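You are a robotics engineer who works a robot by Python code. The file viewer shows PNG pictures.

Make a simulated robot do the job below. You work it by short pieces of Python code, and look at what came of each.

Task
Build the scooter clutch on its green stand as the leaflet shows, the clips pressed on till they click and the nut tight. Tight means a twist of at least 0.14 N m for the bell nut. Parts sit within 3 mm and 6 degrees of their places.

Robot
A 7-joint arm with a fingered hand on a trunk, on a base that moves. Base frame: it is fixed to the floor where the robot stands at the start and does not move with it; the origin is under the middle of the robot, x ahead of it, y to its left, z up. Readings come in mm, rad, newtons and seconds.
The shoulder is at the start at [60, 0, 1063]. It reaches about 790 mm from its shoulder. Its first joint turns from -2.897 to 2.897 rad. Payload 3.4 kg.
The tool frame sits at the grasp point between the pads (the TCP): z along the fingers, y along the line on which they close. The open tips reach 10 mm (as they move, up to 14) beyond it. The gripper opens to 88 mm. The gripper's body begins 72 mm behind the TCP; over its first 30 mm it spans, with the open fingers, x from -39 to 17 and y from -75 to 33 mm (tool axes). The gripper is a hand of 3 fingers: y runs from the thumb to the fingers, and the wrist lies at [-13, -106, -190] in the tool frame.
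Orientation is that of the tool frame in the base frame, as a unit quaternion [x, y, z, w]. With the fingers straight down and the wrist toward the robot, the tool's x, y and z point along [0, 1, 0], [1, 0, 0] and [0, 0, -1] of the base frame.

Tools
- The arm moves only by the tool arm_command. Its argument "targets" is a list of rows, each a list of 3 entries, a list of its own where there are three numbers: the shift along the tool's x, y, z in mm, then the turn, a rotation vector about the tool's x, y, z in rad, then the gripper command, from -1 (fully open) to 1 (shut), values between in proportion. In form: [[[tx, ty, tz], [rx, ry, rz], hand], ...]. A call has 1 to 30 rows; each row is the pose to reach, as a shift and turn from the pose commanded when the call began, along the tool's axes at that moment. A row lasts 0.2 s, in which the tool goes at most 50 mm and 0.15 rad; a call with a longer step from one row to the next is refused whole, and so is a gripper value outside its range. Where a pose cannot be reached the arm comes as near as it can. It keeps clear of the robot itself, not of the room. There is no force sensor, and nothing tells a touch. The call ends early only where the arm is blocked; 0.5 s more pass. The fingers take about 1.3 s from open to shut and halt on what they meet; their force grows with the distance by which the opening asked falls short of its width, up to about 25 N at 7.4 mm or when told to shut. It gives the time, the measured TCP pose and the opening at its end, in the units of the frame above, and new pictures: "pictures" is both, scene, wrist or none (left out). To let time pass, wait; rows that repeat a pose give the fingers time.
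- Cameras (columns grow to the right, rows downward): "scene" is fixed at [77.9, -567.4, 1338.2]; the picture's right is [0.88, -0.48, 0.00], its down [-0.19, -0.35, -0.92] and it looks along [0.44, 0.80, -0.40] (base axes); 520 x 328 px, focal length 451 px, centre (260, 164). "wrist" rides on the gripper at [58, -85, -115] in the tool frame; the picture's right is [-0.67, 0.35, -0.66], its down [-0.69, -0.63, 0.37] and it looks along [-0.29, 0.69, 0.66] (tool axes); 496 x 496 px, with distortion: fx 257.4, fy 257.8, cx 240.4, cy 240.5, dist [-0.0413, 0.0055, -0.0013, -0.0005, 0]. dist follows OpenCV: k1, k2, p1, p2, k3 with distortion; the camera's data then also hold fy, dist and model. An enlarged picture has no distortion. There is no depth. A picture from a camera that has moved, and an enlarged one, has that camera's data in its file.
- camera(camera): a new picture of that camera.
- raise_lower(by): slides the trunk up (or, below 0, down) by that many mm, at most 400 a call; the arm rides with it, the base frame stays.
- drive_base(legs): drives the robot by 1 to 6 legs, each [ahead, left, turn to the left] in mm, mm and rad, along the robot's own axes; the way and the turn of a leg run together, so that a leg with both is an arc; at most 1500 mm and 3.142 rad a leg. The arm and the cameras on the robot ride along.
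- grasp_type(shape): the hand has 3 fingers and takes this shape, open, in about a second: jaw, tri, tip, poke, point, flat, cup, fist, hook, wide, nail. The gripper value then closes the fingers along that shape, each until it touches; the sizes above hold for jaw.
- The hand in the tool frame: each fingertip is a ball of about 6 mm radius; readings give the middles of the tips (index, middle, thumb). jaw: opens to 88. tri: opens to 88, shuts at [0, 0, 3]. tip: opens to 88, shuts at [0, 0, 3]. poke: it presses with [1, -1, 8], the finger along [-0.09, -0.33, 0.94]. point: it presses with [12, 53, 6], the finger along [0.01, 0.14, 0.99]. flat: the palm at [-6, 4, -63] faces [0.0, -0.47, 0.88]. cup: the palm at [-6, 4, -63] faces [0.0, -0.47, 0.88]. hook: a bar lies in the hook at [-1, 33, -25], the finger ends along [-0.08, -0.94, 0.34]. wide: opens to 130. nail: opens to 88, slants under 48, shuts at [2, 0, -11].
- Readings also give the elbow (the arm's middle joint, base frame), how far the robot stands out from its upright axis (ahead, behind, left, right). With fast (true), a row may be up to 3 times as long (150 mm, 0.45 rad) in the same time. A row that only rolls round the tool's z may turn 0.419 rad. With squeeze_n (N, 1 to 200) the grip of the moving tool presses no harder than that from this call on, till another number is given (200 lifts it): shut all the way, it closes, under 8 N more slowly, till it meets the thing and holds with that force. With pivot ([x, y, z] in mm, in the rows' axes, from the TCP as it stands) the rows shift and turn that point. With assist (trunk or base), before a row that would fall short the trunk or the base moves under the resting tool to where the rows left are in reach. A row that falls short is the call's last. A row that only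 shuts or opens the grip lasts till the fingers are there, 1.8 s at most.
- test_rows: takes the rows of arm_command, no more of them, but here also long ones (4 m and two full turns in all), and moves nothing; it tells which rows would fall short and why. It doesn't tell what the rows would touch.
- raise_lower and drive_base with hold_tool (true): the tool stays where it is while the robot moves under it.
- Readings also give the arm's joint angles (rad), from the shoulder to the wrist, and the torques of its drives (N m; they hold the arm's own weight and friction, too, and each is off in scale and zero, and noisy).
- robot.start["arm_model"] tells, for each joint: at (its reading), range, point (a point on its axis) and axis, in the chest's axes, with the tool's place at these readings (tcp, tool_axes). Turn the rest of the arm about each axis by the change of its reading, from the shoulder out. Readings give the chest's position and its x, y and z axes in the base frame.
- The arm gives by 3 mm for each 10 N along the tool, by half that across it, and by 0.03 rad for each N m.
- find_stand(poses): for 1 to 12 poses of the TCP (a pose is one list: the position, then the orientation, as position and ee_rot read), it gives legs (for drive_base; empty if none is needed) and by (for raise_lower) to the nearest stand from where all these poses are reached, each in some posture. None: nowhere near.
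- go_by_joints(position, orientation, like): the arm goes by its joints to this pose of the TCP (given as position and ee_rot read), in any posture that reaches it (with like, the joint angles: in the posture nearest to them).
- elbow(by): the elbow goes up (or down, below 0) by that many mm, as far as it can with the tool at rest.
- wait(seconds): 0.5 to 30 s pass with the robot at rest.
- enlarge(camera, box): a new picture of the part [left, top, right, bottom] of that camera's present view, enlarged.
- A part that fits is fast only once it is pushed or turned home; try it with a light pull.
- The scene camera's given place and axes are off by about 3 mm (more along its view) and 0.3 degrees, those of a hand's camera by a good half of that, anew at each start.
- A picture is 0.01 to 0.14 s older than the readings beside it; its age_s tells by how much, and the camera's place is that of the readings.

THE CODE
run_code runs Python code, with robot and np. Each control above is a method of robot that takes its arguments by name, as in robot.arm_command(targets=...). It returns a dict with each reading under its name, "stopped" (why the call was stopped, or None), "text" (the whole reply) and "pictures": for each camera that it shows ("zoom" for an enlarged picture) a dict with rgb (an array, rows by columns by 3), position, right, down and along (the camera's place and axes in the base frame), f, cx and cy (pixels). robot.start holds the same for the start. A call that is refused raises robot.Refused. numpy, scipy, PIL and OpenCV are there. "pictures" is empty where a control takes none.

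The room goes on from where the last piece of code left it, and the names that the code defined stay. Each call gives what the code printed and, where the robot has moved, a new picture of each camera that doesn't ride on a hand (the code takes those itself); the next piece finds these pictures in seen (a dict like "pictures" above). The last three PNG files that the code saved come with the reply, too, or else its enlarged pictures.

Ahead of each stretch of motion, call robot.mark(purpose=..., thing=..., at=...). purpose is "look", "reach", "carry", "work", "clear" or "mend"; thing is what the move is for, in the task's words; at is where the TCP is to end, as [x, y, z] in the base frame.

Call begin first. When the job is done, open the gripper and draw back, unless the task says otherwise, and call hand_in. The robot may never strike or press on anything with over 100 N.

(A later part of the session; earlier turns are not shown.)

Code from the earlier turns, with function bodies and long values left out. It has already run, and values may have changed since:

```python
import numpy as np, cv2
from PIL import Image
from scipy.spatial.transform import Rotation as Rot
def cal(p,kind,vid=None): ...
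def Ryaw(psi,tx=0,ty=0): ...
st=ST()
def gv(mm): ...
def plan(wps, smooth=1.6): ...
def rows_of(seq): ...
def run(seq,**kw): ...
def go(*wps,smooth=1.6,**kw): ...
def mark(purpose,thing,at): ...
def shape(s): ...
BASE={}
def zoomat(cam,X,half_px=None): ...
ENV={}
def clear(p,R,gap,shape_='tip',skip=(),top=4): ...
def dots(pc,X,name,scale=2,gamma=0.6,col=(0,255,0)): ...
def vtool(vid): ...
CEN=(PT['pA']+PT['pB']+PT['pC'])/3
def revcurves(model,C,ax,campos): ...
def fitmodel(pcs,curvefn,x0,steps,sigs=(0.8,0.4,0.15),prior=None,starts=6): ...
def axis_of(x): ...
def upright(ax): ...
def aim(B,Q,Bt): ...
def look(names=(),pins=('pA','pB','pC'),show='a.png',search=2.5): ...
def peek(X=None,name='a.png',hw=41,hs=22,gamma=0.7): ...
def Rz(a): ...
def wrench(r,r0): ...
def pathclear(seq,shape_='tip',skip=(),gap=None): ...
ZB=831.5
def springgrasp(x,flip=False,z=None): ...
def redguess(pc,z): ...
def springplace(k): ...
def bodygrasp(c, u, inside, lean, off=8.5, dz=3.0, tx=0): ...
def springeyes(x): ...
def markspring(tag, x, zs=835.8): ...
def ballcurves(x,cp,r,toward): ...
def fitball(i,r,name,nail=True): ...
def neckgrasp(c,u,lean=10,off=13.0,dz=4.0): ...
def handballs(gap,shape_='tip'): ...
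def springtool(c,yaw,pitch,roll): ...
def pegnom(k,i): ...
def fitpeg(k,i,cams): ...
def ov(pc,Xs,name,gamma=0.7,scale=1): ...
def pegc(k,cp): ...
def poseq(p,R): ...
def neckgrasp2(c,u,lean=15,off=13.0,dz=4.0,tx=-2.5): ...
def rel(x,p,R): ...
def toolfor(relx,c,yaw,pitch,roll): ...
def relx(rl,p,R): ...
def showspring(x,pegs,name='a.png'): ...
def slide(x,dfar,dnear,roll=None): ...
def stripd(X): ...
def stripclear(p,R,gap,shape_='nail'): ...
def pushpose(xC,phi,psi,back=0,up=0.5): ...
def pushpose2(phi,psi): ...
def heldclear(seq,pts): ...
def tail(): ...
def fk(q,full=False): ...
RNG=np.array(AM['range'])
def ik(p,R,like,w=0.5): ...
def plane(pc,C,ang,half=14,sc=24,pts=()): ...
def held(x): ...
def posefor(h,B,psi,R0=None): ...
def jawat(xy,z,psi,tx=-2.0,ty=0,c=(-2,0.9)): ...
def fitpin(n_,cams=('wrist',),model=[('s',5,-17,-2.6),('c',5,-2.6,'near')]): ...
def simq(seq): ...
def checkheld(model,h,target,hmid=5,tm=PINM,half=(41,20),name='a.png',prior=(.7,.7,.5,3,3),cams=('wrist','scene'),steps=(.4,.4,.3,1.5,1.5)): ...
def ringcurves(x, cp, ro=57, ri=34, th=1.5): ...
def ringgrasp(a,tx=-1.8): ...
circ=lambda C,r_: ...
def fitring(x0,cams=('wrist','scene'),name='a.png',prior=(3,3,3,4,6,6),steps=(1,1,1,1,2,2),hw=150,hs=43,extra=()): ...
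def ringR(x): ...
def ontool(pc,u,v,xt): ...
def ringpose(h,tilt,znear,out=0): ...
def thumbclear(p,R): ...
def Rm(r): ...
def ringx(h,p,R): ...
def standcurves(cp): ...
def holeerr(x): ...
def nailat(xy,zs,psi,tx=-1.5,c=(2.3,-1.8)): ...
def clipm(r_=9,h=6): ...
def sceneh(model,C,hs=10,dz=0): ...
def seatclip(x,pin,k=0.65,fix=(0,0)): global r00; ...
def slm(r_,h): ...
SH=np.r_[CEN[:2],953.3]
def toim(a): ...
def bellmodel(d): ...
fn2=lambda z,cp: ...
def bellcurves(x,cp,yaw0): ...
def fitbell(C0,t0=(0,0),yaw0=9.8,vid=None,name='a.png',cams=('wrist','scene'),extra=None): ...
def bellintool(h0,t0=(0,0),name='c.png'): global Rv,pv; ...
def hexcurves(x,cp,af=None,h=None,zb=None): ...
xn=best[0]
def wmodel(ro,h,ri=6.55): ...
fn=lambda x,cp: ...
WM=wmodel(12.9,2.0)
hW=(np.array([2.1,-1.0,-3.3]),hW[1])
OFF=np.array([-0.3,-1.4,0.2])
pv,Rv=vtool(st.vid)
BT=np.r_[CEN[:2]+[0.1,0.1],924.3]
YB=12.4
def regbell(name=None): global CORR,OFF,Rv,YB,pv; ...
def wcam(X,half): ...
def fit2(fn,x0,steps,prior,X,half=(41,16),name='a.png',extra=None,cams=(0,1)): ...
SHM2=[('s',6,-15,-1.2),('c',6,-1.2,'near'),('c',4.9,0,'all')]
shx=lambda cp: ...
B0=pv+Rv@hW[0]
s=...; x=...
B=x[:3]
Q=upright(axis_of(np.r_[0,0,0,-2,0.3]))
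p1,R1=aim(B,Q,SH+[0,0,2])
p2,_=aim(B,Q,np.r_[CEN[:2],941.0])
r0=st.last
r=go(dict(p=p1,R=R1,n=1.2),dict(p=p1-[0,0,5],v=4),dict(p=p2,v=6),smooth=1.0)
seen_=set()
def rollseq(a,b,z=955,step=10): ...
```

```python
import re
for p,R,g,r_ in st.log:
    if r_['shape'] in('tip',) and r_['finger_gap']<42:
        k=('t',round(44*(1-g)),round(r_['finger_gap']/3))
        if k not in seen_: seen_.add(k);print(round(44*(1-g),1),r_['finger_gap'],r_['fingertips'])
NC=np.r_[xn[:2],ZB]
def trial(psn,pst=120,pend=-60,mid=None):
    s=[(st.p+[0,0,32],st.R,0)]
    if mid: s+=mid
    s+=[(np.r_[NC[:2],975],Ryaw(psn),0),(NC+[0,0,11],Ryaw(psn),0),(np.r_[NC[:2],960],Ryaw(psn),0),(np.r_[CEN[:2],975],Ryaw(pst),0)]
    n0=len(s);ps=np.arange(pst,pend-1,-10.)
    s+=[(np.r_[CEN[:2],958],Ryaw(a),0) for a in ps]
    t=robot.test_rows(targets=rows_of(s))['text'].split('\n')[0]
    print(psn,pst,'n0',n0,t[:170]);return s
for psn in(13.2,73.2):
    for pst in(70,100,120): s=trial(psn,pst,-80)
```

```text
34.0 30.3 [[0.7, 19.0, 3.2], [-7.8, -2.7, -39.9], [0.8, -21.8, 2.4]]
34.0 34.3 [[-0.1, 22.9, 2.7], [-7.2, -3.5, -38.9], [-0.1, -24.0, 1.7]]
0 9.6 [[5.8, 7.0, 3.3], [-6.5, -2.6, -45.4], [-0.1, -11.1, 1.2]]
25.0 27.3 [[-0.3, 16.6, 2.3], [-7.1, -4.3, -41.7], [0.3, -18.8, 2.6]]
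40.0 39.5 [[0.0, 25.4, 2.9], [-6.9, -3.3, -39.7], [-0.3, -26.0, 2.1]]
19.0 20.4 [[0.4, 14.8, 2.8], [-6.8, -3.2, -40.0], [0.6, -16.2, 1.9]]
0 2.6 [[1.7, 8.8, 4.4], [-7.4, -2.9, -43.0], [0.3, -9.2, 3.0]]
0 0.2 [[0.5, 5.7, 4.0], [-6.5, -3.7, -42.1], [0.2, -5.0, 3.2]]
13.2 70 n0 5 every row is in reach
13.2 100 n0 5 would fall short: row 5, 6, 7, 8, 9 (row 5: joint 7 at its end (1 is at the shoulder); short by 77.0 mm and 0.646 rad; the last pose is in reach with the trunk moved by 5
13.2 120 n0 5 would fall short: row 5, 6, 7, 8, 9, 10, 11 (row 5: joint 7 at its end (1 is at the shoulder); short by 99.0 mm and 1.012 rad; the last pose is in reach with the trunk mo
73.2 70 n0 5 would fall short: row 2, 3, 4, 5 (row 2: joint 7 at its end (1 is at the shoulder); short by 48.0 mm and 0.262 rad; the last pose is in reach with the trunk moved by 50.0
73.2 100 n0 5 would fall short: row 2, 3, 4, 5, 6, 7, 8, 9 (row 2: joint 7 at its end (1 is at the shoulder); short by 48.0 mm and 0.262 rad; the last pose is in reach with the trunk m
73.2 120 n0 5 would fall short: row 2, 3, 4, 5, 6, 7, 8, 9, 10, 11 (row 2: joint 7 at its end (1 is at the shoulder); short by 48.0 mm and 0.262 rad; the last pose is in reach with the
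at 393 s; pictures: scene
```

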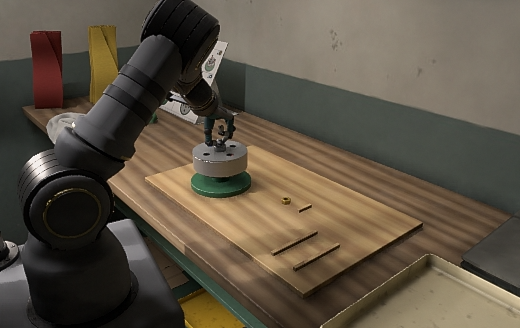

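```python
qn=np.array(st.last['joint angles'])
pu=st.p+[0,0,40];qu,e=ik(pu,st.R,qn);print(qu,e)
for psn in(13.2,73.2):
    pN,RN=np.r_[NC[:2],ZB+55],Ryaw(psn)
    qN,e=ik(pN,RN,np.array([-0.1,0.75,0.45,1.6,-0.2,0.3,-0.3-np.radians(psn-40)*0.8]));print(psn,qN,e)
    for s in np.linspace(0,1,11):
        p,R=fk(qu+(qN-qu)*s);print('  ',np.round(p),'tilt',round(np.degrees(np.arccos(-R[2,2]))),'psi',round(np.degrees(np.arctan2(R[1,1],R[0,1]))),clear(p,R,33,'nail',top=1))
# postures seen at the stand
for p,R,g,r_ in st.log:
    if np.linalg.norm(p[:2]-CEN[:2])<60 and p[2]>900:
        ps=round(np.degrees(np.arctan2(R[1,1],R[0,1]))/8)*8;k=('q',ps,round(r_['robot x, y, heading'][0]/40),r_['joint angles'][5]>0)
        if k not in seen_: seen_.add(k);print(ps,np.round(p),r_['joint angles'],r_['robot x, y, heading'][0],r_["joints allow a turn about the tool's z of"])
```

```text
[-0.    0.67  1.11  1.71  1.8  -0.91 -1.74] 0.0003834134775512166
13.2 [-0.59  0.52 -0.2   1.85 -0.25  0.15  0.46] 0.004180182119424825
   [480. 360. 978.] tilt 2 psi 15 [(33.5, 'index', 'shaft')]
   [517. 362. 974.] tilt 10 psi 12 [(19.5, 'thumb', 'shaft')]
   [543. 366. 972.] tilt 17 psi 12 [(18.2, 'thumb', 'shaft')]
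   [560. 369. 969.] tilt 23 psi 13 [(28.2, 'thumb', 'shaft')]
   [569. 370. 963.] tilt 26 psi 15 [(27.0, 'thumb', 'bell')]
   [571. 365. 952.] tilt 26 psi 18 [(16.4, 'thumb', 'bell')]
   [571. 352. 937.] tilt 24 psi 21 [(3.6, 'thumb', 'bell')]
   [569. 330. 920.] tilt 19 psi 22 [(-6.2, 'thumb', 'bell')]
   [567. 297. 904.] tilt 14 psi 21 [(17.4, 'thumb', 'bell')]
   [568. 254. 892.] tilt 7 psi 19 [(52.8, 'thumb', 'bell')]
code247:7: RuntimeWarning: invalid value encountered in arccos
  p,R=fk(qu+(qN-qu)*s);print('  ',np.round(p),'tilt',round(np.degrees(np.arccos(-R[2,2]))),'psi',round(np.degrees(np.arctan2(R[1,1],R[0,1]))),clear(p,R,33,'nail',top=1))
Traceback (most recent call last):
  File "code247", line 7, in <module>
    p,R=fk(qu+(qN-qu)*s);print('  ',np.round(p),'tilt',round(np.degrees(np.arccos(-R[2,2]))),'psi',round(np.degrees(np.arctan2(R[1,1],R[0,1]))),clear(p,R,33,'nail',top=1))
                                                       ~~~~~^^^^^^^^^^^^^^^^^^^^^^^^^^^^^^^^
ValueError: cannot convert float NaN to integer
at 393 s; pictures: none, as the robot has not moved
```

```python
for p,R,g,r_ in st.log:
    if np.linalg.norm(p[:2]-CEN[:2])<60 and p[2]>900:
        ps=round(np.degrees(np.arctan2(R[1,1],R[0,1]))/12)*12;k=('q2',ps,round(r_['robot x, y, heading'][0]/40),r_['joint angles'][5]>0)
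        if k not in seen_: seen_.add(k);print(ps,np.round(p),r_['joint angles'],r_['robot x, y, heading'][0],r_["joints allow a turn about the tool's z of"])
def trial2(mids,psn=73.2,pst=120,pend=-70):
    s=[(st.p+[0,0,34],st.R,0)]+mids+[(NC+[0,0,45],Ryaw(psn),0),(NC+[0,0,11],Ryaw(psn),0),(np.r_[NC[:2],960],Ryaw(psn),0),(np.r_[CEN[:2],975],Ryaw(pst),0)]
    n0=len(s);s+=[(np.r_[CEN[:2],958],Ryaw(a),0) for a in np.arange(pst,pend-1,-10.)]
    return n0,robot.test_rows(targets=rows_of(s))['text'].split('\n')[0][:130]
for tx in(-15,-25,-35):
    for ps in(10,25,40,55):
        print(tx,ps,trial2([(np.array([535,285,975.]),Ryaw(ps,tx),0),(np.array([560,230,940.]),Ryaw(ps+20,tx),0)]))
```

```text
0 [477. 314. 917.] [-0.628, 0.529, 0.147, 1.705, -0.929, 0.562, 1.367] 1.6 [1.396, -2.269]
108 [438. 386. 916.] [0.002, 1.21, 1.21, 1.176, -0.541, 1.002, -1.026] 1.6 [2.967, -0.524]
-12 [520. 383. 916.] [-0.742, 0.922, 0.168, 1.051, -0.843, 0.984, 1.442] 1.6 [0.349, -1.92]
36 [512. 388. 939.] [0.024, 1.042, 1.0, 1.246, -0.593, 0.607, 0.271] 1.6 [1.222, -0.873]
96 [482. 317. 940.] [0.276, 1.232, 1.353, 1.29, -0.614, 0.991, -0.956] 1.6 [3.142, -0.698]
-84 [484. 317. 940.] [-1.288, 0.944, -0.7, 1.178, -0.164, 1.257, 2.428] 1.6 [0.873, -6.283]
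156 [434. 374. 939.] [-0.089, 1.026, 0.899, 1.124, -0.024, 1.21, -2.231] 1.6 [6.283, -1.222]
-36 [497. 330. 906.] [-1.347, 1.011, -0.995, 1.323, 0.454, 0.901, 1.143] 1.6 [0.698, -2.793]
84 [494. 393. 908.] [-0.443, 1.157, 0.3, 0.674, 0.346, 1.145, -1.084] 1.6 [1.92, 0.0]
48 [514. 336. 935.] [-0.66, 0.59, -0.093, 1.557, 0.384, 0.33, -0.461] 1.6 [1.745, -1.396]
12 [479. 408. 934.] [-1.391, 0.866, -0.803, 1.358, 0.213, 0.56, 0.618] 1.6 [0.873, -1.745]
-72 [440. 339. 934.] [-1.222, 1.311, -1.098, 0.623, 0.391, 1.812, 1.934] 1.6 [0.0, -4.014]
24 [529. 384. 966.] [-1.0, 0.7, -0.407, 1.265, 0.229, 0.733, 0.164] 47.7 [1.047, -1.222]
12 [520. 334. 918.] [-1.37, 0.672, -0.775, 1.71, 0.25, 0.33, 0.367] 47.8 [1.571, -2.094]
-24 [439. 337. 919.] [-1.908, 1.08, -1.309, 1.681, 0.475, 0.871, 1.084] 47.7 [1.396, -3.84]
0 [483. 405. 919.] [-1.002, 0.674, -0.091, 1.443, -0.623, 0.702, 1.269] 47.8 [0.873, -2.094]
36 [479. 365. 996.] [-0.513, 0.354, 0.3, 1.707, -0.353, 0.452, 0.325] 47.7 [1.92, -1.745]
48 [ 477.  362. 1015.] [-0.305, 0.346, 0.503, 1.684, -0.232, 0.501, 0.089] 47.8 [1.92, -1.571]
12 [480. 359. 954.] [-0.035, 0.674, 1.054, 1.765, 1.703, -0.869, -1.635] 47.8 [1.571, -0.873]
-15 10 (7, 'every row is in reach')
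-15 25 (7, 'every row is in reach')
-15 40 (7, 'every row is in reach')
-15 55 (7, 'would fall short: row 3, 4, 5, 6, 7, 8, 9, 10, 11, 12, 13 (row 3: joint 7 at its end (1 is at the shoulder); short by 51.0 mm and ')
-25 10 (7, 'every row is in reach')
-25 25 (7, 'every row is in reach')
-25 40 (7, 'every row is in reach')
-25 55 (7, 'every row is in reach')
-35 10 (7, 'every row is in reach')
-35 25 (7, 'every row is in reach')
-35 40 (7, 'every row is in reach')
-35 55 (7, 'every row is in reach')
at 393 s; pictures: scene
```

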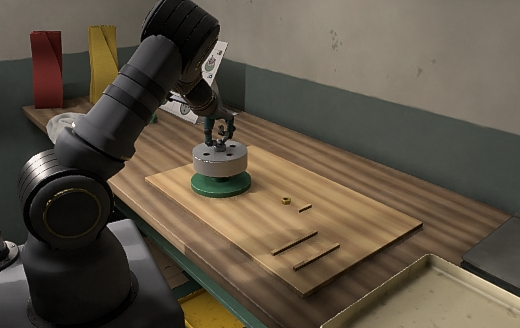

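```python
mids=[(np.array([535,285,975.]),Ryaw(32,-24),0),(np.array([560,230,940.]),Ryaw(52,-24),0)]
def trial3(pst,pend):
    s=[(st.p+[0,0,34],st.R,0)]+mids+[(NC+[0,0,45],Ryaw(73.2),0),(NC+[0,0,11],Ryaw(73.2),0),(np.r_[NC[:2],960],Ryaw(73.2),0),(np.r_[CEN[:2],975],Ryaw(pst),0)]
    s+=[(np.r_[CEN[:2],958],Ryaw(a),0) for a in np.linspace(pst,pend,9)]+[(np.r_[CEN[:2],958],Ryaw(a),0) for a in np.linspace(pend,pst,5)[1:]]
    return robot.test_rows(targets=rows_of(s))['text'].split('\n')[0][:230]
for a,b in((130,-70),(140,-70),(150,-70),(160,-70),(130,-80),(130,-90),(130,-100)): print(a,b,trial3(a,b))
```

```text
130 -70 every row is in reach
140 -70 every row is in reach
150 -70 every row is in reach
160 -70 would fall short: row 7, 8, 20 (row 7: the arm is stretched; short by 20.0 mm and 0.157 rad; no clear posture reaches the last pose from here; it does with the base 100.0 mm ahead and 0.0 to the left; it does with the tool turned 
130 -80 every row is in reach
130 -90 would fall short: row 16, 17 (row 16: joint 6 at its end (1 is at the shoulder); short by 2.0 mm and 0.192 rad; another posture of the arm reaches the last pose; with assist the robot looks for a place from which the rows are in r
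130 -100 would fall short: row 16, 17 (row 16: joint 6 at its end (1 is at the shoulder); short by 2.0 mm and 0.367 rad; another posture of the arm reaches the last pose; with assist the robot looks for a place from which the rows are in r
at 393 s; pictures: scene
```

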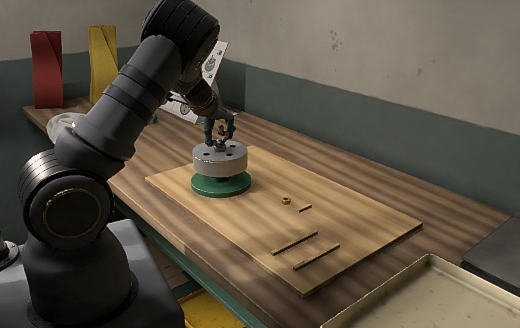

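```python
OFF=np.array([-0.4,-1.4,0.])
def tipat(xy,z,psi,tx=-1.5,c=(0.5,-0.7)):
    R=Ryaw(psi,tx);return np.r_[xy[:2],z-3]-R@np.array([c[0],c[1],3.]),R
pN,RN=tipat(NC,ZB+11.0,73.2)
pHov=pN+[0,0,26]-OFF;p0=st.p.copy()
seq=[(p0,st.R,gv(35))]+plan([dict(p=p0+[0,0,28],v=20,g=gv(36)),dict(p=p0+[14,-20,42],R=Ryaw(20,-10),g=gv(44)),dict(p=np.array([535,280,975.]),R=Ryaw(32,-24),g=gv(60)),dict(p=np.array([562,225,935.]),R=Ryaw(52,-22),g=-1),dict(p=pHov,R=RN,v=30)])
seq=[(p,R,min(g,gv(35))) for p,R,g in seq]
ext=[(pN,RN,0),(pN+[0,0,120],RN,0),(np.r_[CEN[:2],975],Ryaw(125),0),(np.r_[CEN[:2],958],Ryaw(35),0),(np.r_[CEN[:2],958],Ryaw(-55),0)]
print(len(seq),pathclear(seq[1:],'tip'),pathclear(seq[1:6],'nail'),robot.test_rows(targets=rows_of(seq+ext))['text'][:160])
for i,(p,R,g) in enumerate(seq): print(i,np.round(p),round(44*(1-g)),clear(p,R,44*(1-g),'nail' if 44*(1-g)<48 else 'tip',top=1))
```

```text
16 [(0.8, 'thumb', 'hub', 0), (7.1, 'thumb', 'hub', 1), (10.4, 'thumb', 'shaft', 2)] [(6.6, 'middle', 'shaft', 0), (13.1, 'index', 'shaft', 1), (20.7, 'index', 'shaft', 2)] every row is in reach
fingertips at the last pose, as now bent (base frame): [[487.0, 348.0, 968.0], [470.0, 356.0, 1006.0], [469.0, 373.0, 969.0]]
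0 [480. 360. 938.] 35 [(2.9, 'middle', 'shaft')]
1 [480. 360. 941.] 35 [(6.2, 'middle', 'shaft')]
2 [480. 360. 951.] 35 [(13.8, 'index', 'shaft')]
3 [481. 358. 962.] 35 [(20.6, 'thumb', 'shaft')]
4 [487. 350. 972.] 40 [(28.2, 'thumb', 'shaft')]
5 [498. 334. 978.] 45 [(37.4, 'thumb', 'shaft')]
6 [513. 312. 978.] 51 [(35.5, 'thumb', 'bell')]
7 [529. 289. 975.] 58 [(36.3, 'thumb', 'bell')]
8 [541. 267. 966.] 67 [(50.9, 'thumb', 'bell')]
9 [551. 247. 951.] 77 [(71.5, 'index', 'bell')]
10 [560. 230. 937.] 85 [(75.0, 'thumb', 'nut')]
11 [564. 221. 921.] 88 [(62.5, 'thumb', 'nut')]
12 [567. 216. 905.] 88 [(52.3, 'thumb', 'nut')]
13 [569. 211. 888.] 88 [(44.0, 'thumb', 'nut')]
14 [571. 206. 874.] 88 [(39.1, 'thumb', 'nut')]
15 [572. 205. 869.] 88 [(38.0, 'thumb', 'nut')]
at 393 s; pictures: scene
```

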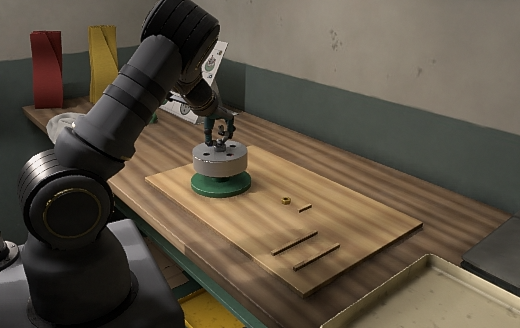

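```python
mark('clear','washer',p0+[0,0,28])
mark('reach','bell nut',pHov)
r=run(seq)
r=shape('tip')
look(pins=(),show=None);pv,Rv=vtool(st.vid);CORR=np.zeros(3)
pn2=cal(zoomat('wrist',NC+[0,0,5],30),'wrist',st.vid)
x2,s=fitmodel([pn2],lambda x,cp:hexcurves(x,cp,xn[3],xn[4],ZB),xn[:3],[1,1,2]);print('nut seen at',x2-xn[:3],s,pv-st.p)
a=ov(pn2,[(hexcurves(x2,np.array(pn2['position']),xn[3],xn[4],ZB)[0],(0,255,0))],'b.png',scale=1.3)
dots(cal(zoomat('scene',SH-[0,0,12],16),'scene'),[],'a.png',scale=2)
Image.fromarray(BASE['wrist']['rgb']).resize((992,992)).save('w.png')
```

```text
t 398.3 pos [570.9, 205.2, 870.1] err [-1.24  0.28  1.58] rot err mrad [-3.29  4.38 -1.85] gap 83.4 stopped None
  tips [[0.0, 49.6, 1.7], [-6.9, -3.2, -40.1], [-0.4, -50.8, 0.7]] q [0.337, 0.89, 0.759, 1.557, 0.077, 0.559, -1.22] tq [0.12, -11.54, 3.93, -3.53, 0.24, -0.18, 0.07]
t 399.2 pos [570.9, 205.2, 870.1] err [-1.24  0.28  1.58] rot err mrad [-3.29  4.38 -1.85] gap 83.4 stopped None
  tips [[0.0, 49.6, 1.7], [-6.9, -3.2, -40.1], [-0.4, -50.8, 0.7]] q [0.337, 0.89, 0.759, 1.557, 0.077, 0.559, -1.22] tq [0.12, -11.13, 3.92, -3.82, 0.26, -0.12, 0.06]
W106 {}
nut seen at [-0.58 -0.22 -0.62] 0.39469369623338785 [-1.64 -0.87  0.63]
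at 399 s; pictures: scene, b.png, a.png, w.png
```

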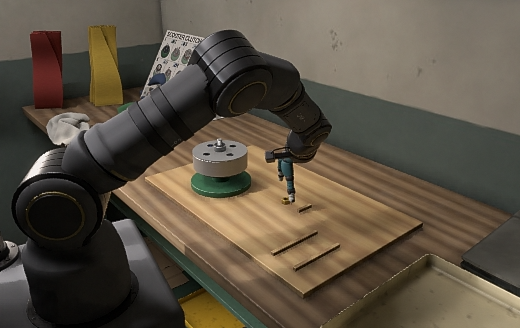

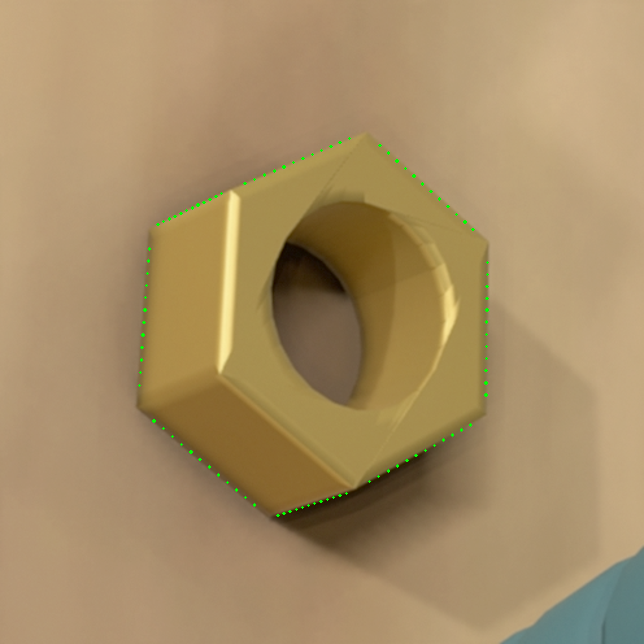

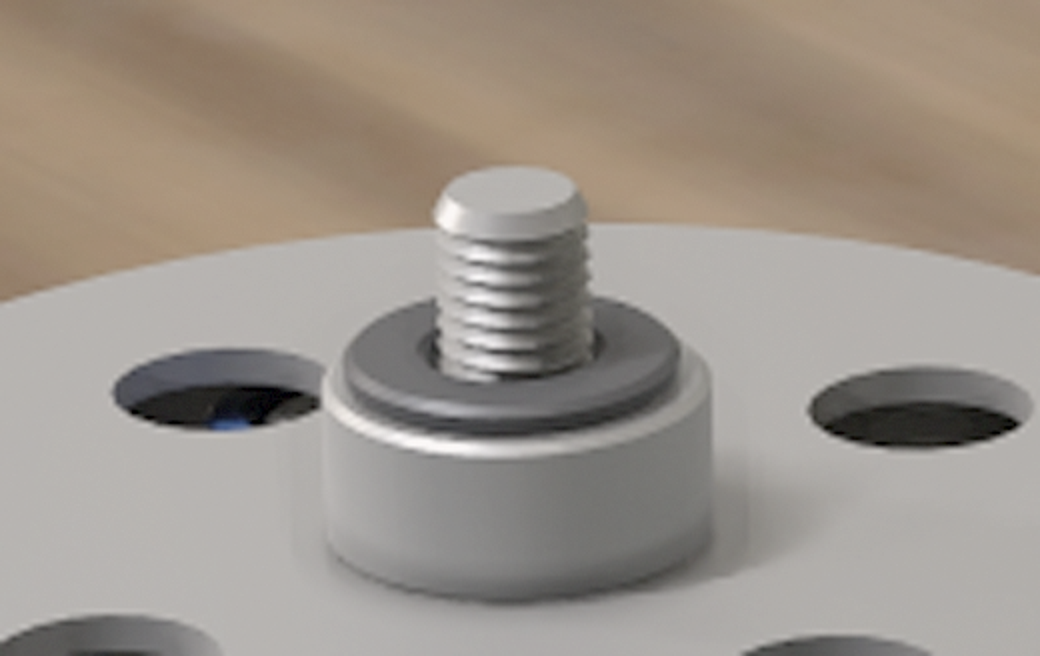

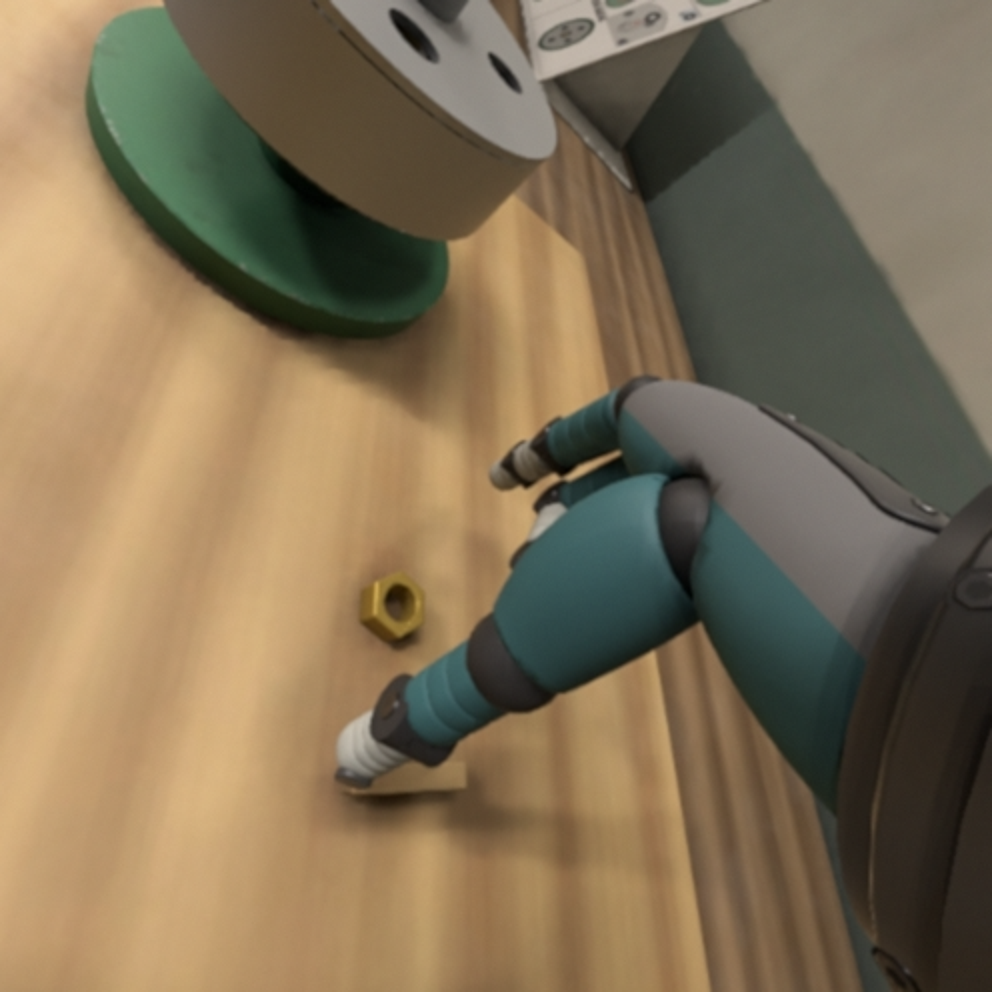

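```python
OFF=pv-st.p-np.r_[(x2-xn[:3])[:2],0]
pN,RN=tipat(NC,ZB+10.9,73.0);pNc=pN-OFF
mark('reach','bell nut',pN)
r0=st.last
r=run(plan([dict(p=pNc+[0,0,16],g=gv(42),R=RN),dict(p=pNc+[0,0,6],g=gv(30),v=10),dict(p=pNc,v=5)],smooth=1.0),squeeze_n=10)
def nutcurves(x,cp,af=19.05,h=9.9):
    # x: bottom xyz, tilt x,y (deg), yaw of a flat's normal
    Q=upright(axis_of(x)).T;cl=Q.T@(cp-x[:3])
    P,T=hexcurves([0,0,x[5]],cl,af,h,0.)
    t=np.linspace(0,2*np.pi,36,endpoint=False)
    P=np.r_[P,np.c_[6.3*np.cos(t),6.3*np.sin(t),0*t+h-0.3]];T=np.r_[T,np.c_[-np.sin(t),np.cos(t),0*t]]
    return x[:3]+P@Q.T,T@Q.T
look(pins=(),show=None);pv,Rv=vtool(st.vid)
pn2=cal(zoomat('wrist',NC+[0,0,5],45),'wrist',st.vid)
x2,s=fitmodel([pn2],lambda x,cp:nutcurves(np.r_[x[:2],ZB,0,0,x[2]],cp),xn[:3],[1,1,2]);print('nut seen at',x2-xn[:3],s,'in tool',Rv.T@(np.r_[x2[:2],ZB]-pv))
ov(pn2,[(nutcurves(np.r_[x2[:2],ZB,0,0,x2[2]],np.array(pn2['position']))[0],(0,255,0))],'b.png',scale=1.3)
peek(NC+[0,0,6],hw=45,hs=16)
```

```text
t 401.8 pos [572.7, 203.1, 842.8] err [-0.1  -1.07  1.01] rot err mrad [-3.28  4.38  1.64] gap 30.7 stopped None
  tips [[-0.2, 19.9, 2.4], [-8.7, -2.7, -40.3], [0.0, -21.8, 2.2]] q [0.326, 0.958, 0.742, 1.543, 0.061, 0.517, -1.248] tq [0.5, -11.43, 4.15, -3.11, 0.24, -0.13, 0.02]
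W107 {}
nut seen at [-0.68 -0.27  0.27] 0.3456872394424682 in tool [ 1.52 -1.34 10.41]
at 402 s; pictures: scene, b.png, a.png
```

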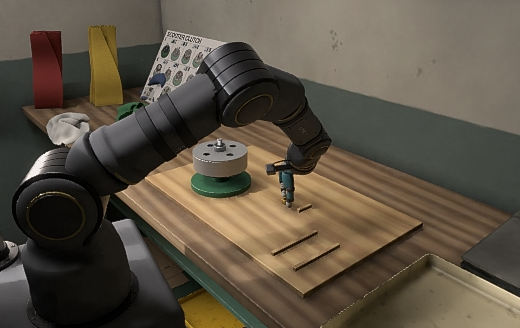

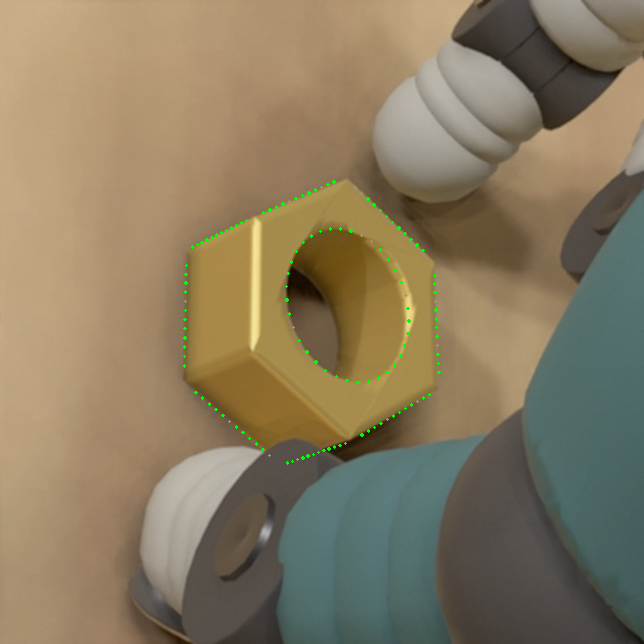

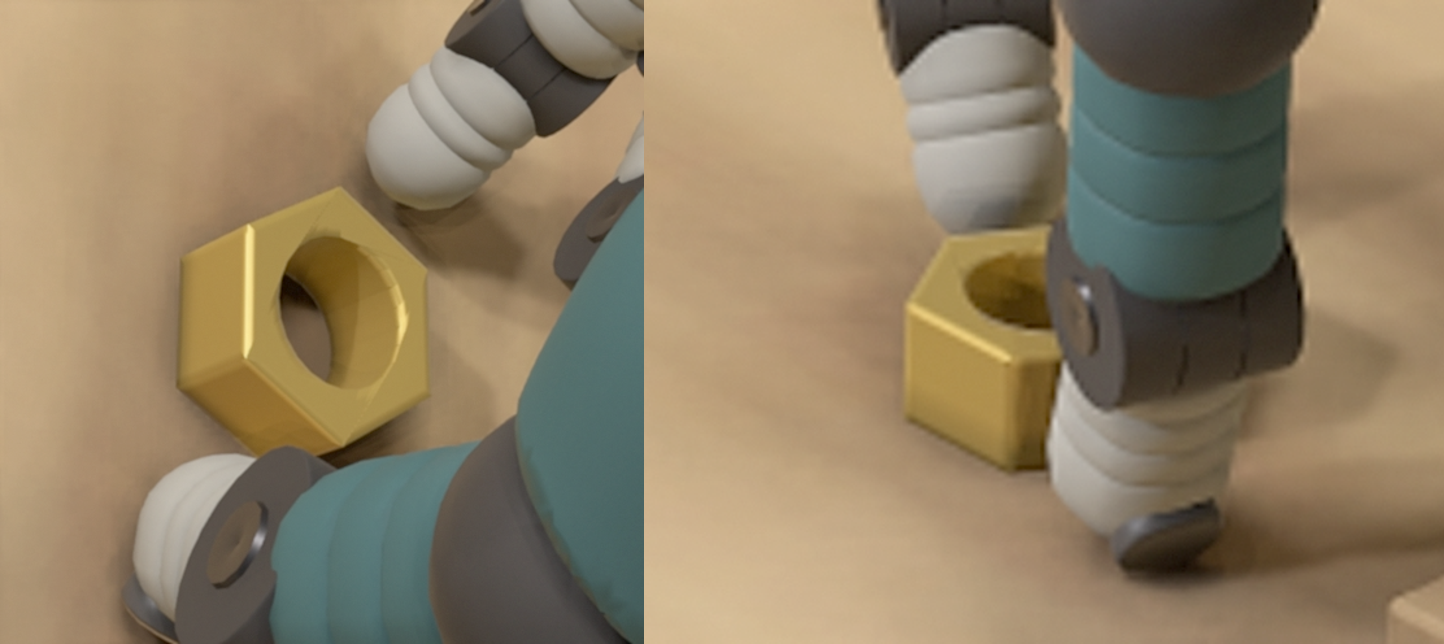

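```python
pd=st.p+[0,0,-0.6]
r=run([(pd,st.R,gv(26))]+[(pd,st.R,1.0)]*4,squeeze_n=9)
mark('carry','bell nut',pd+[0,0,20])
r=go(dict(p=pd+[0,0,6],v=6),dict(p=pd+[0,0,20],v=10),smooth=1.0)
look(pins=(),show=None);pv,Rv=vtool(st.vid);CORR=np.zeros(3)
B0=pv+Rv@np.array([1.4,-1.3,10.0])
x,s=fit2(nutcurves,list(B0)+[0,0,13],[.5,.5,.5,2,2,2],[2,2,2,8,8,10],B0+[0,0,5],half=(45,16),cams=(0,))
hN=held(x);print(x,s,hN)
```

```text
t 403.8 pos [571.1, 203.6, 841.7] err [-1.7  -0.57  0.51] rot err mrad [-3.28  4.38  1.64] gap 20.6 stopped None
  tips [[1.8, 15.0, 3.2], [-5.9, -1.8, -48.1], [0.0, -13.2, 1.2]] q [0.326, 0.958, 0.742, 1.545, 0.061, 0.515, -1.248] tq [0.01, -11.35, 3.93, -3.67, 0.25, -0.11, 0.07]
t 405.2 pos [572.9, 203.0, 860.8] err [ 0.1  -1.17 -0.39] rot err mrad [-2.99  6.36  1.66] gap 20.6 stopped None
  tips [[1.8, 15.0, 3.2], [-7.4, -1.8, -48.9], [0.0, -13.2, 1.2]] q [0.335, 0.913, 0.754, 1.552, 0.07, 0.548, -1.229] tq [-0.26, -11.07, 3.78, -3.96, 0.22, -0.03, 0.08]
W108 {}
[570.78 203.35 850.75  -0.33   2.64  13.54] 0.21560501367248017 (array([ 1.27, -0.46, 10.09]), array([ 0.02,  0.06, -1.  ]))
at 405 s; pictures: scene, a.png
```

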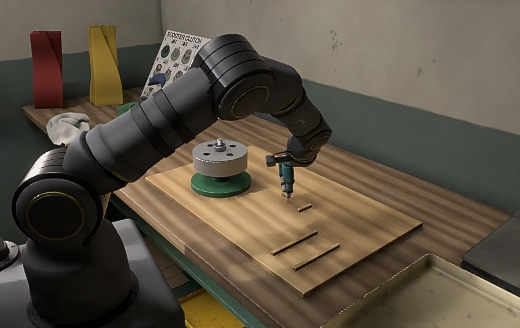

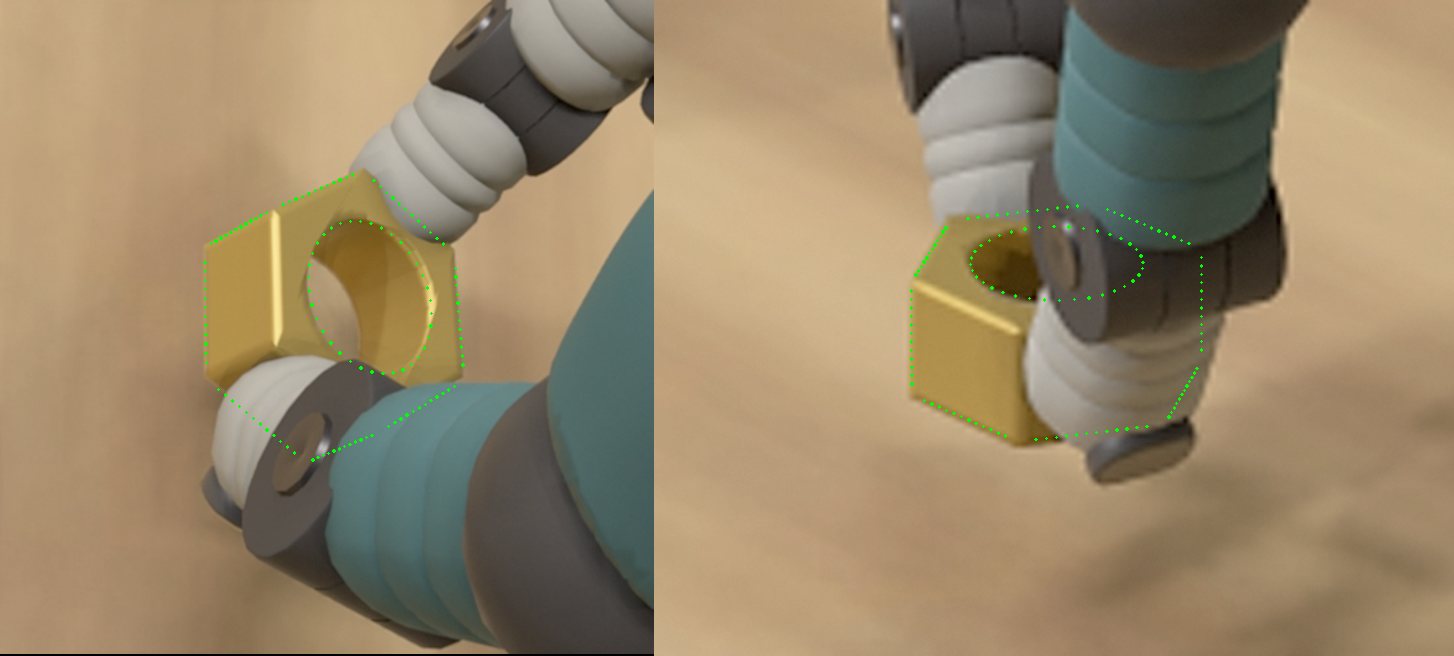

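```python
ENV.pop('nut',None);OFF=np.array([-0.8,-1.2,0.])
ax=np.array([0.015,0.05,-1]);hN=(hN[0],ax/np.linalg.norm(ax))
pH,RH=posefor(hN,SH+[0,0,4.0],125);pH=pH-OFF
p0=st.p.copy()
seq=plan([dict(p=p0+[-2,4,35],v=26),dict(p=p0+[-22,36,92],v=38,R=Ryaw(92,-2)),dict(p=pH+[36,-60,14],R=Ryaw(114,-2.5),v=38),dict(p=pH+[6,-10,8],R=RH,v=32),dict(p=pH,v=12)],smooth=2.0)
ext=[(np.r_[CEN[:2],958],Ryaw(35),0),(np.r_[CEN[:2],958],Ryaw(-55),0)]
print(len(seq),pathclear(seq,'tip',gap=18),heldclear(seq,[(hN[0],0)]+[(hN[0]+[11*np.cos(a),11*np.sin(a),0],0) for a in np.arange(0,6.3,.5)]),robot.test_rows(targets=rows_of(seq+ext))['text'][:60])
mark('carry','bell nut',pH)
r=run(seq)
regbell('c.png')
B0=pv+Rv@hN[0]
x,s=fit2(nutcurves,list(B0)+[0,0,125],[.5,.5,.5,2,2,2],[1.5,1.5,1.5,5,5,6],B0+[0,0,2],half=(45,16),extra=shx)
print(B0-SH,x[:3]-SH,x[3:],s,held(x))
```

```text
12 [(8.1, 'thumb', 'shaft', 11), (9.8, 'index', 'shaft', 10), (12.7, 'index', 'shaft', 9)] (4.2, 'shaft', 11) every row is in reach
fingertips at the last pose, as now be
t 408.1 pos [479.0, 359.5, 967.3] err [-0.87 -1.85 -0.08] rot err mrad [-3.16 -0.29  1.05] gap 20.6 stopped None
  tips [[1.8, 15.0, 3.2], [-7.4, -1.8, -48.9], [0.3, -13.3, 1.5]] q [-0.122, 1.044, 0.92, 0.979, -0.066, 1.311, -1.475] tq [-0.4, -12.32, 3.76, -3.91, 0.43, 0.05, 0.06]
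W109 {}
reg score 0.31 corr [-0.13 -0.24 -0.25] bell yaw 12.047700856477437 OFF [-1.47 -0.85  0.11]
[-0.7   0.3   4.11] [-1.6   0.77  3.79] [  2.49   0.01 125.9 ] 0.2884378807645503 (array([ 1.74,  0.42, 10.46]), array([-0.02,  0.02, -1.  ]))
at 408 s; pictures: scene, c.png, a.png
```

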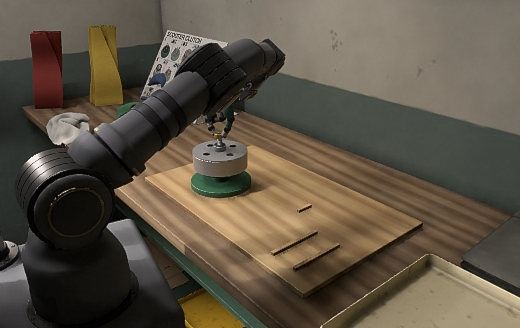

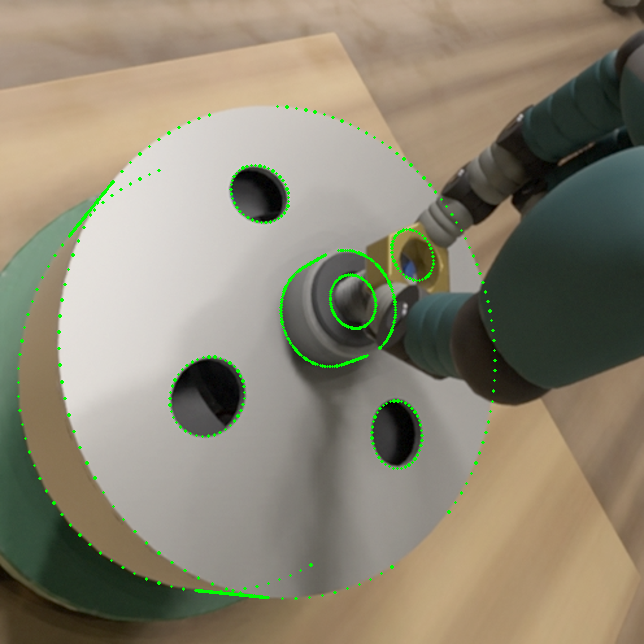

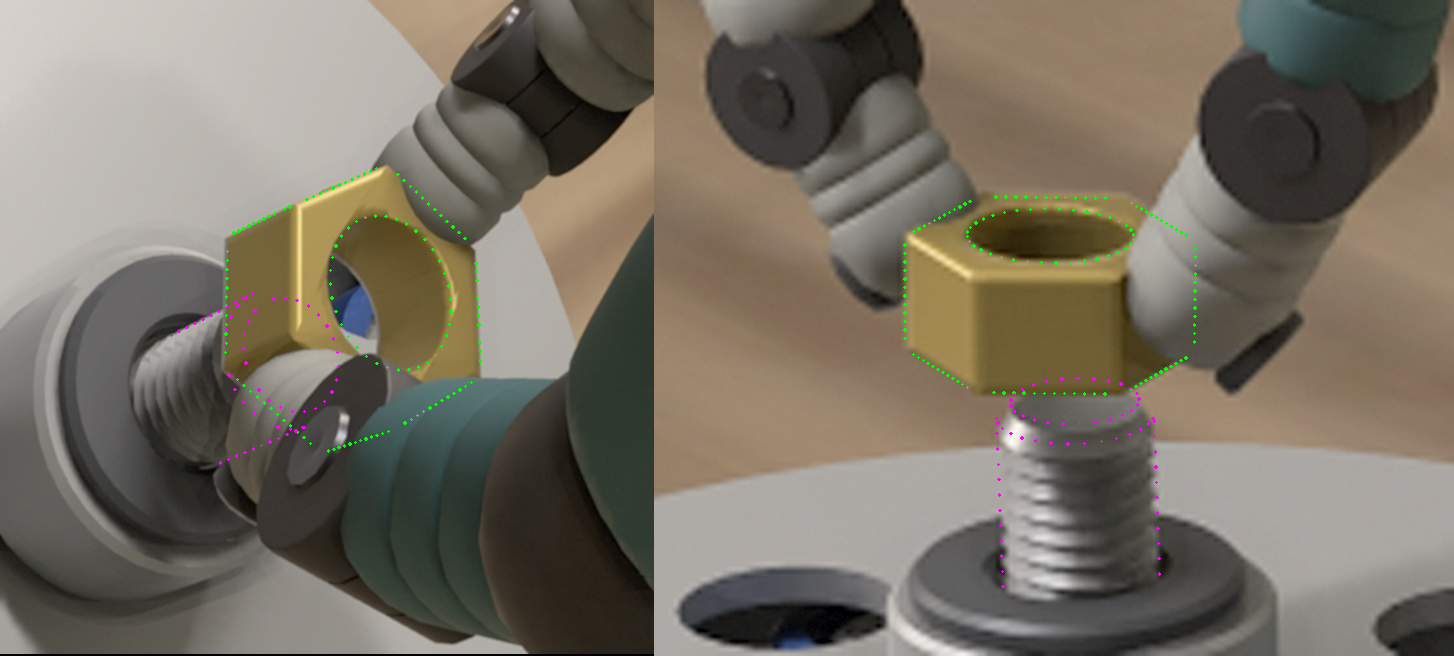

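```python
B=SH+np.array([-1.7,0.85,3.8]);Q=upright(axis_of(np.r_[0,0,0,2.2,0]))
p1,R1=aim(B,Q,SH+[0,0,1.5]);p2,_=aim(B,Q,SH+[0,0,-3.3])
mark('carry','bell nut',p2)
r0=st.last
r=run([(p1,R1,1.),((p1+p2)/2,R1,1.),(p2,R1,1.)]);print(wrench(r,r0))
def nutlook(B0,yaw,cams=(0,1),name='a.png'):
    regbell()
    x,s=fit2(nutcurves,list(B0)+[0,0,yaw],[.4,.4,.7,2,2,3],[1.5,1.5,3,5,5,10],np.array(B0)+[0,0,2],half=(45,16),extra=shx,cams=cams,name=name)
    print('nut',x[:3]-SH,'z %.2f'%x[2],'tilt',x[3:5],'yaw %.1f'%x[5],'%.2f'%s,'in tool',held(x)[0]);return x
x=nutlook(SH-[0,0,2.5],126)
```

```text
t 409.1 pos [480.6, 360.2, 960.6] err [-0.58 -0.3   0.19] rot err mrad [-0.59  3.24  2.33] gap 20.6 stopped None
  tips [[1.8, 15.0, 3.2], [-7.4, -1.8, -48.9], [0.3, -13.3, 1.5]] q [-0.106, 1.026, 0.916, 1.033, -0.077, 1.257, -1.492] tq [0.26, -12.28, 3.94, -3.51, 0.44, -0.1, 0.03]
[ 5.42  4.42  0.95  3.67 -4.7   0.65]
W110 {}
reg score 0.30 corr [-1.09 -0.03 -0.95] bell yaw 12.504788011971893 OFF [-1.73 -0.1   0.31]
nut [-0.19  0.41 -3.01] z 950.29 tilt [ 0.53 -0.  ] yaw 126.8 0.30 in tool [ 1.91  0.22 10.41]
at 409 s; pictures: scene, a.png
```

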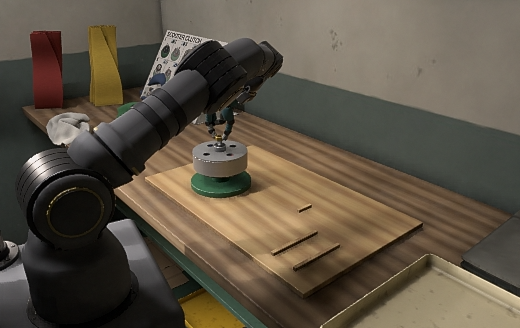

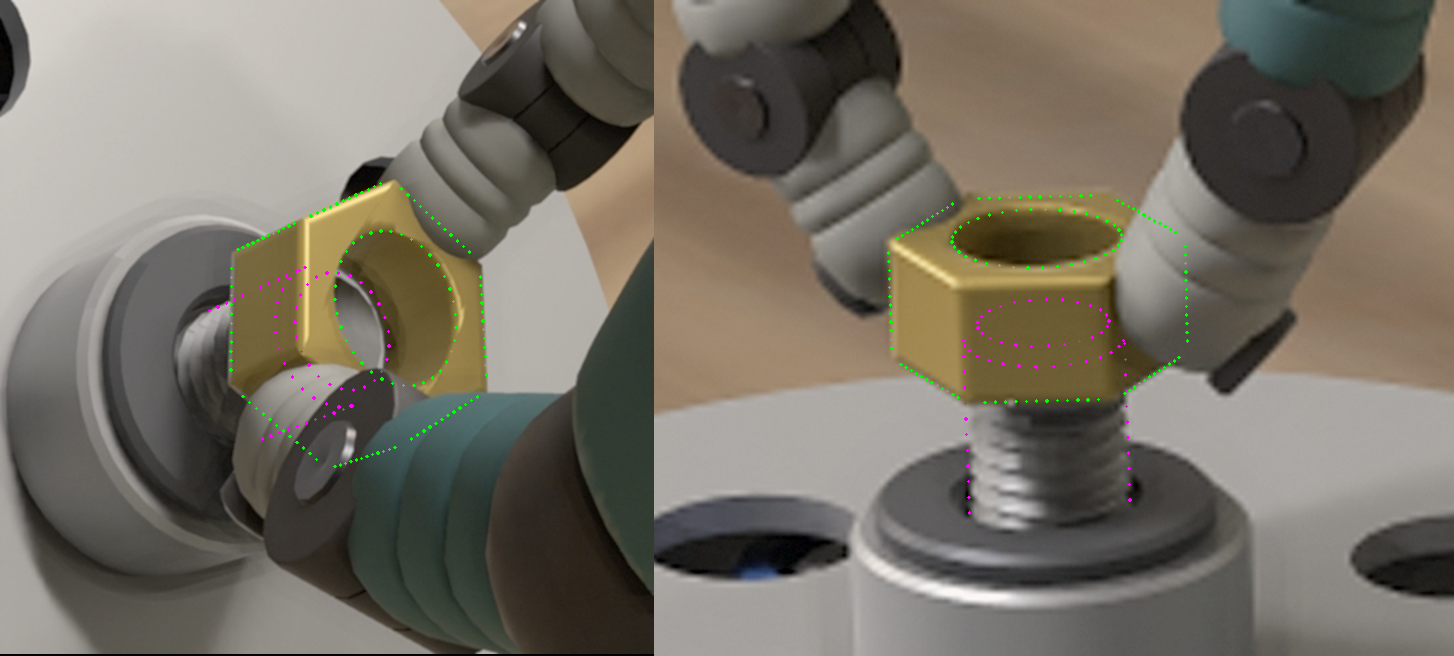

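```python
r0=st.last
p3=st.p+[0.2,-0.3,-3.0]
r=run([((st.p+p3)/2,st.R,1.),(p3,st.R,1.)]);print(wrench(r,r0))
x=nutlook(SH-[0,0,5],126.5)
```

```text
t 409.8 pos [481.0, 360.1, 958.4] err [-0.38 -0.1   0.99] rot err mrad [-0.59  3.24  2.33] gap 20.6 stopped None
  tips [[1.8, 15.0, 3.2], [-7.4, -1.8, -48.9], [0.3, -13.3, 1.5]] q [-0.105, 1.031, 0.915, 1.035, -0.079, 1.253, -1.496] tq [0.18, -12.26, 3.9, -3.6, 0.42, -0.07, 0.03]
[-1.14 -0.81 -0.15 -0.67  1.   -0.14]
W111 {}
reg score 0.30 corr [-0.51 -0.77 -0.67] bell yaw 12.692925930585742 OFF [-1.17 -0.65  0.56]
nut [ 0.54  0.18 -6.15] z 947.15 tilt [ 0.74 -0.43] yaw 124.7 0.30 in tool [ 1.59  0.72 10.82]
at 410 s; pictures: scene, a.png
```

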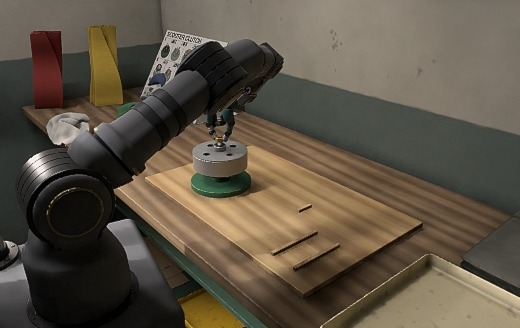

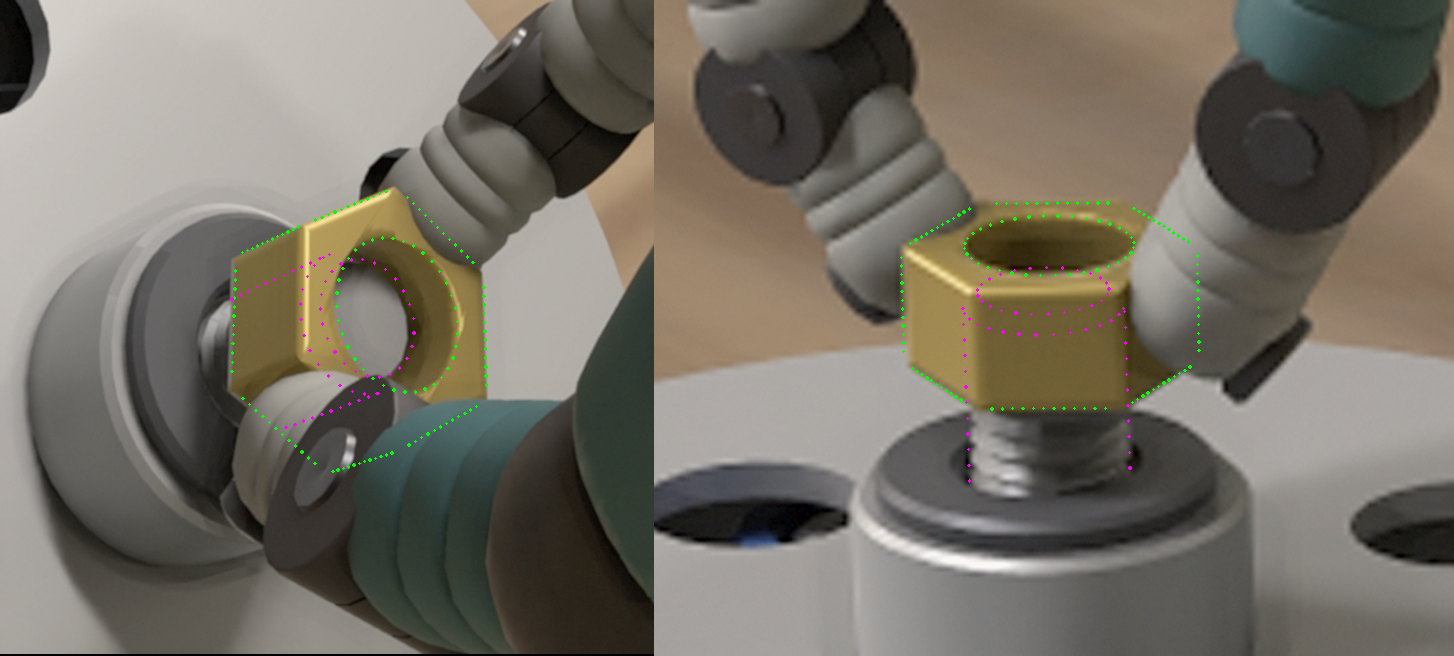

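```python
r0=st.last
p3=st.p+[-0.25,0,-3.5]
r=run([((st.p+p3)/2,st.R,1.),(p3,st.R,1.)]);print(wrench(r,r0))
x=nutlook(SH-[0,0,8.5],125.5)
```

```text
t 410.5 pos [478.5, 360.0, 954.7] err [-2.63 -0.2   0.79] rot err mrad [-0.59  3.24  2.33] gap 20.6 stopped None
  tips [[1.8, 15.0, 3.2], [-7.4, -1.8, -48.9], [0.3, -13.3, 1.5]] q [-0.103, 1.033, 0.913, 1.044, -0.079, 1.244, -1.497] tq [0.24, -12.16, 3.7, -3.09, 0.34, -0.04, 0.02]
[ 3.28  2.22  0.91  1.94 -2.86  0.32]
W112 {}
reg score 0.30 corr [-1.04  1.03  0.86] bell yaw 12.601249839369817 OFF [-1.7  -0.56  1.07]
nut [-0.2  -0.39 -8.55] z 944.75 tilt [ 0.49 -0.49] yaw 125.3 0.28 in tool [ 1.94  0.2  10.22]
at 410 s; pictures: scene, a.png
```

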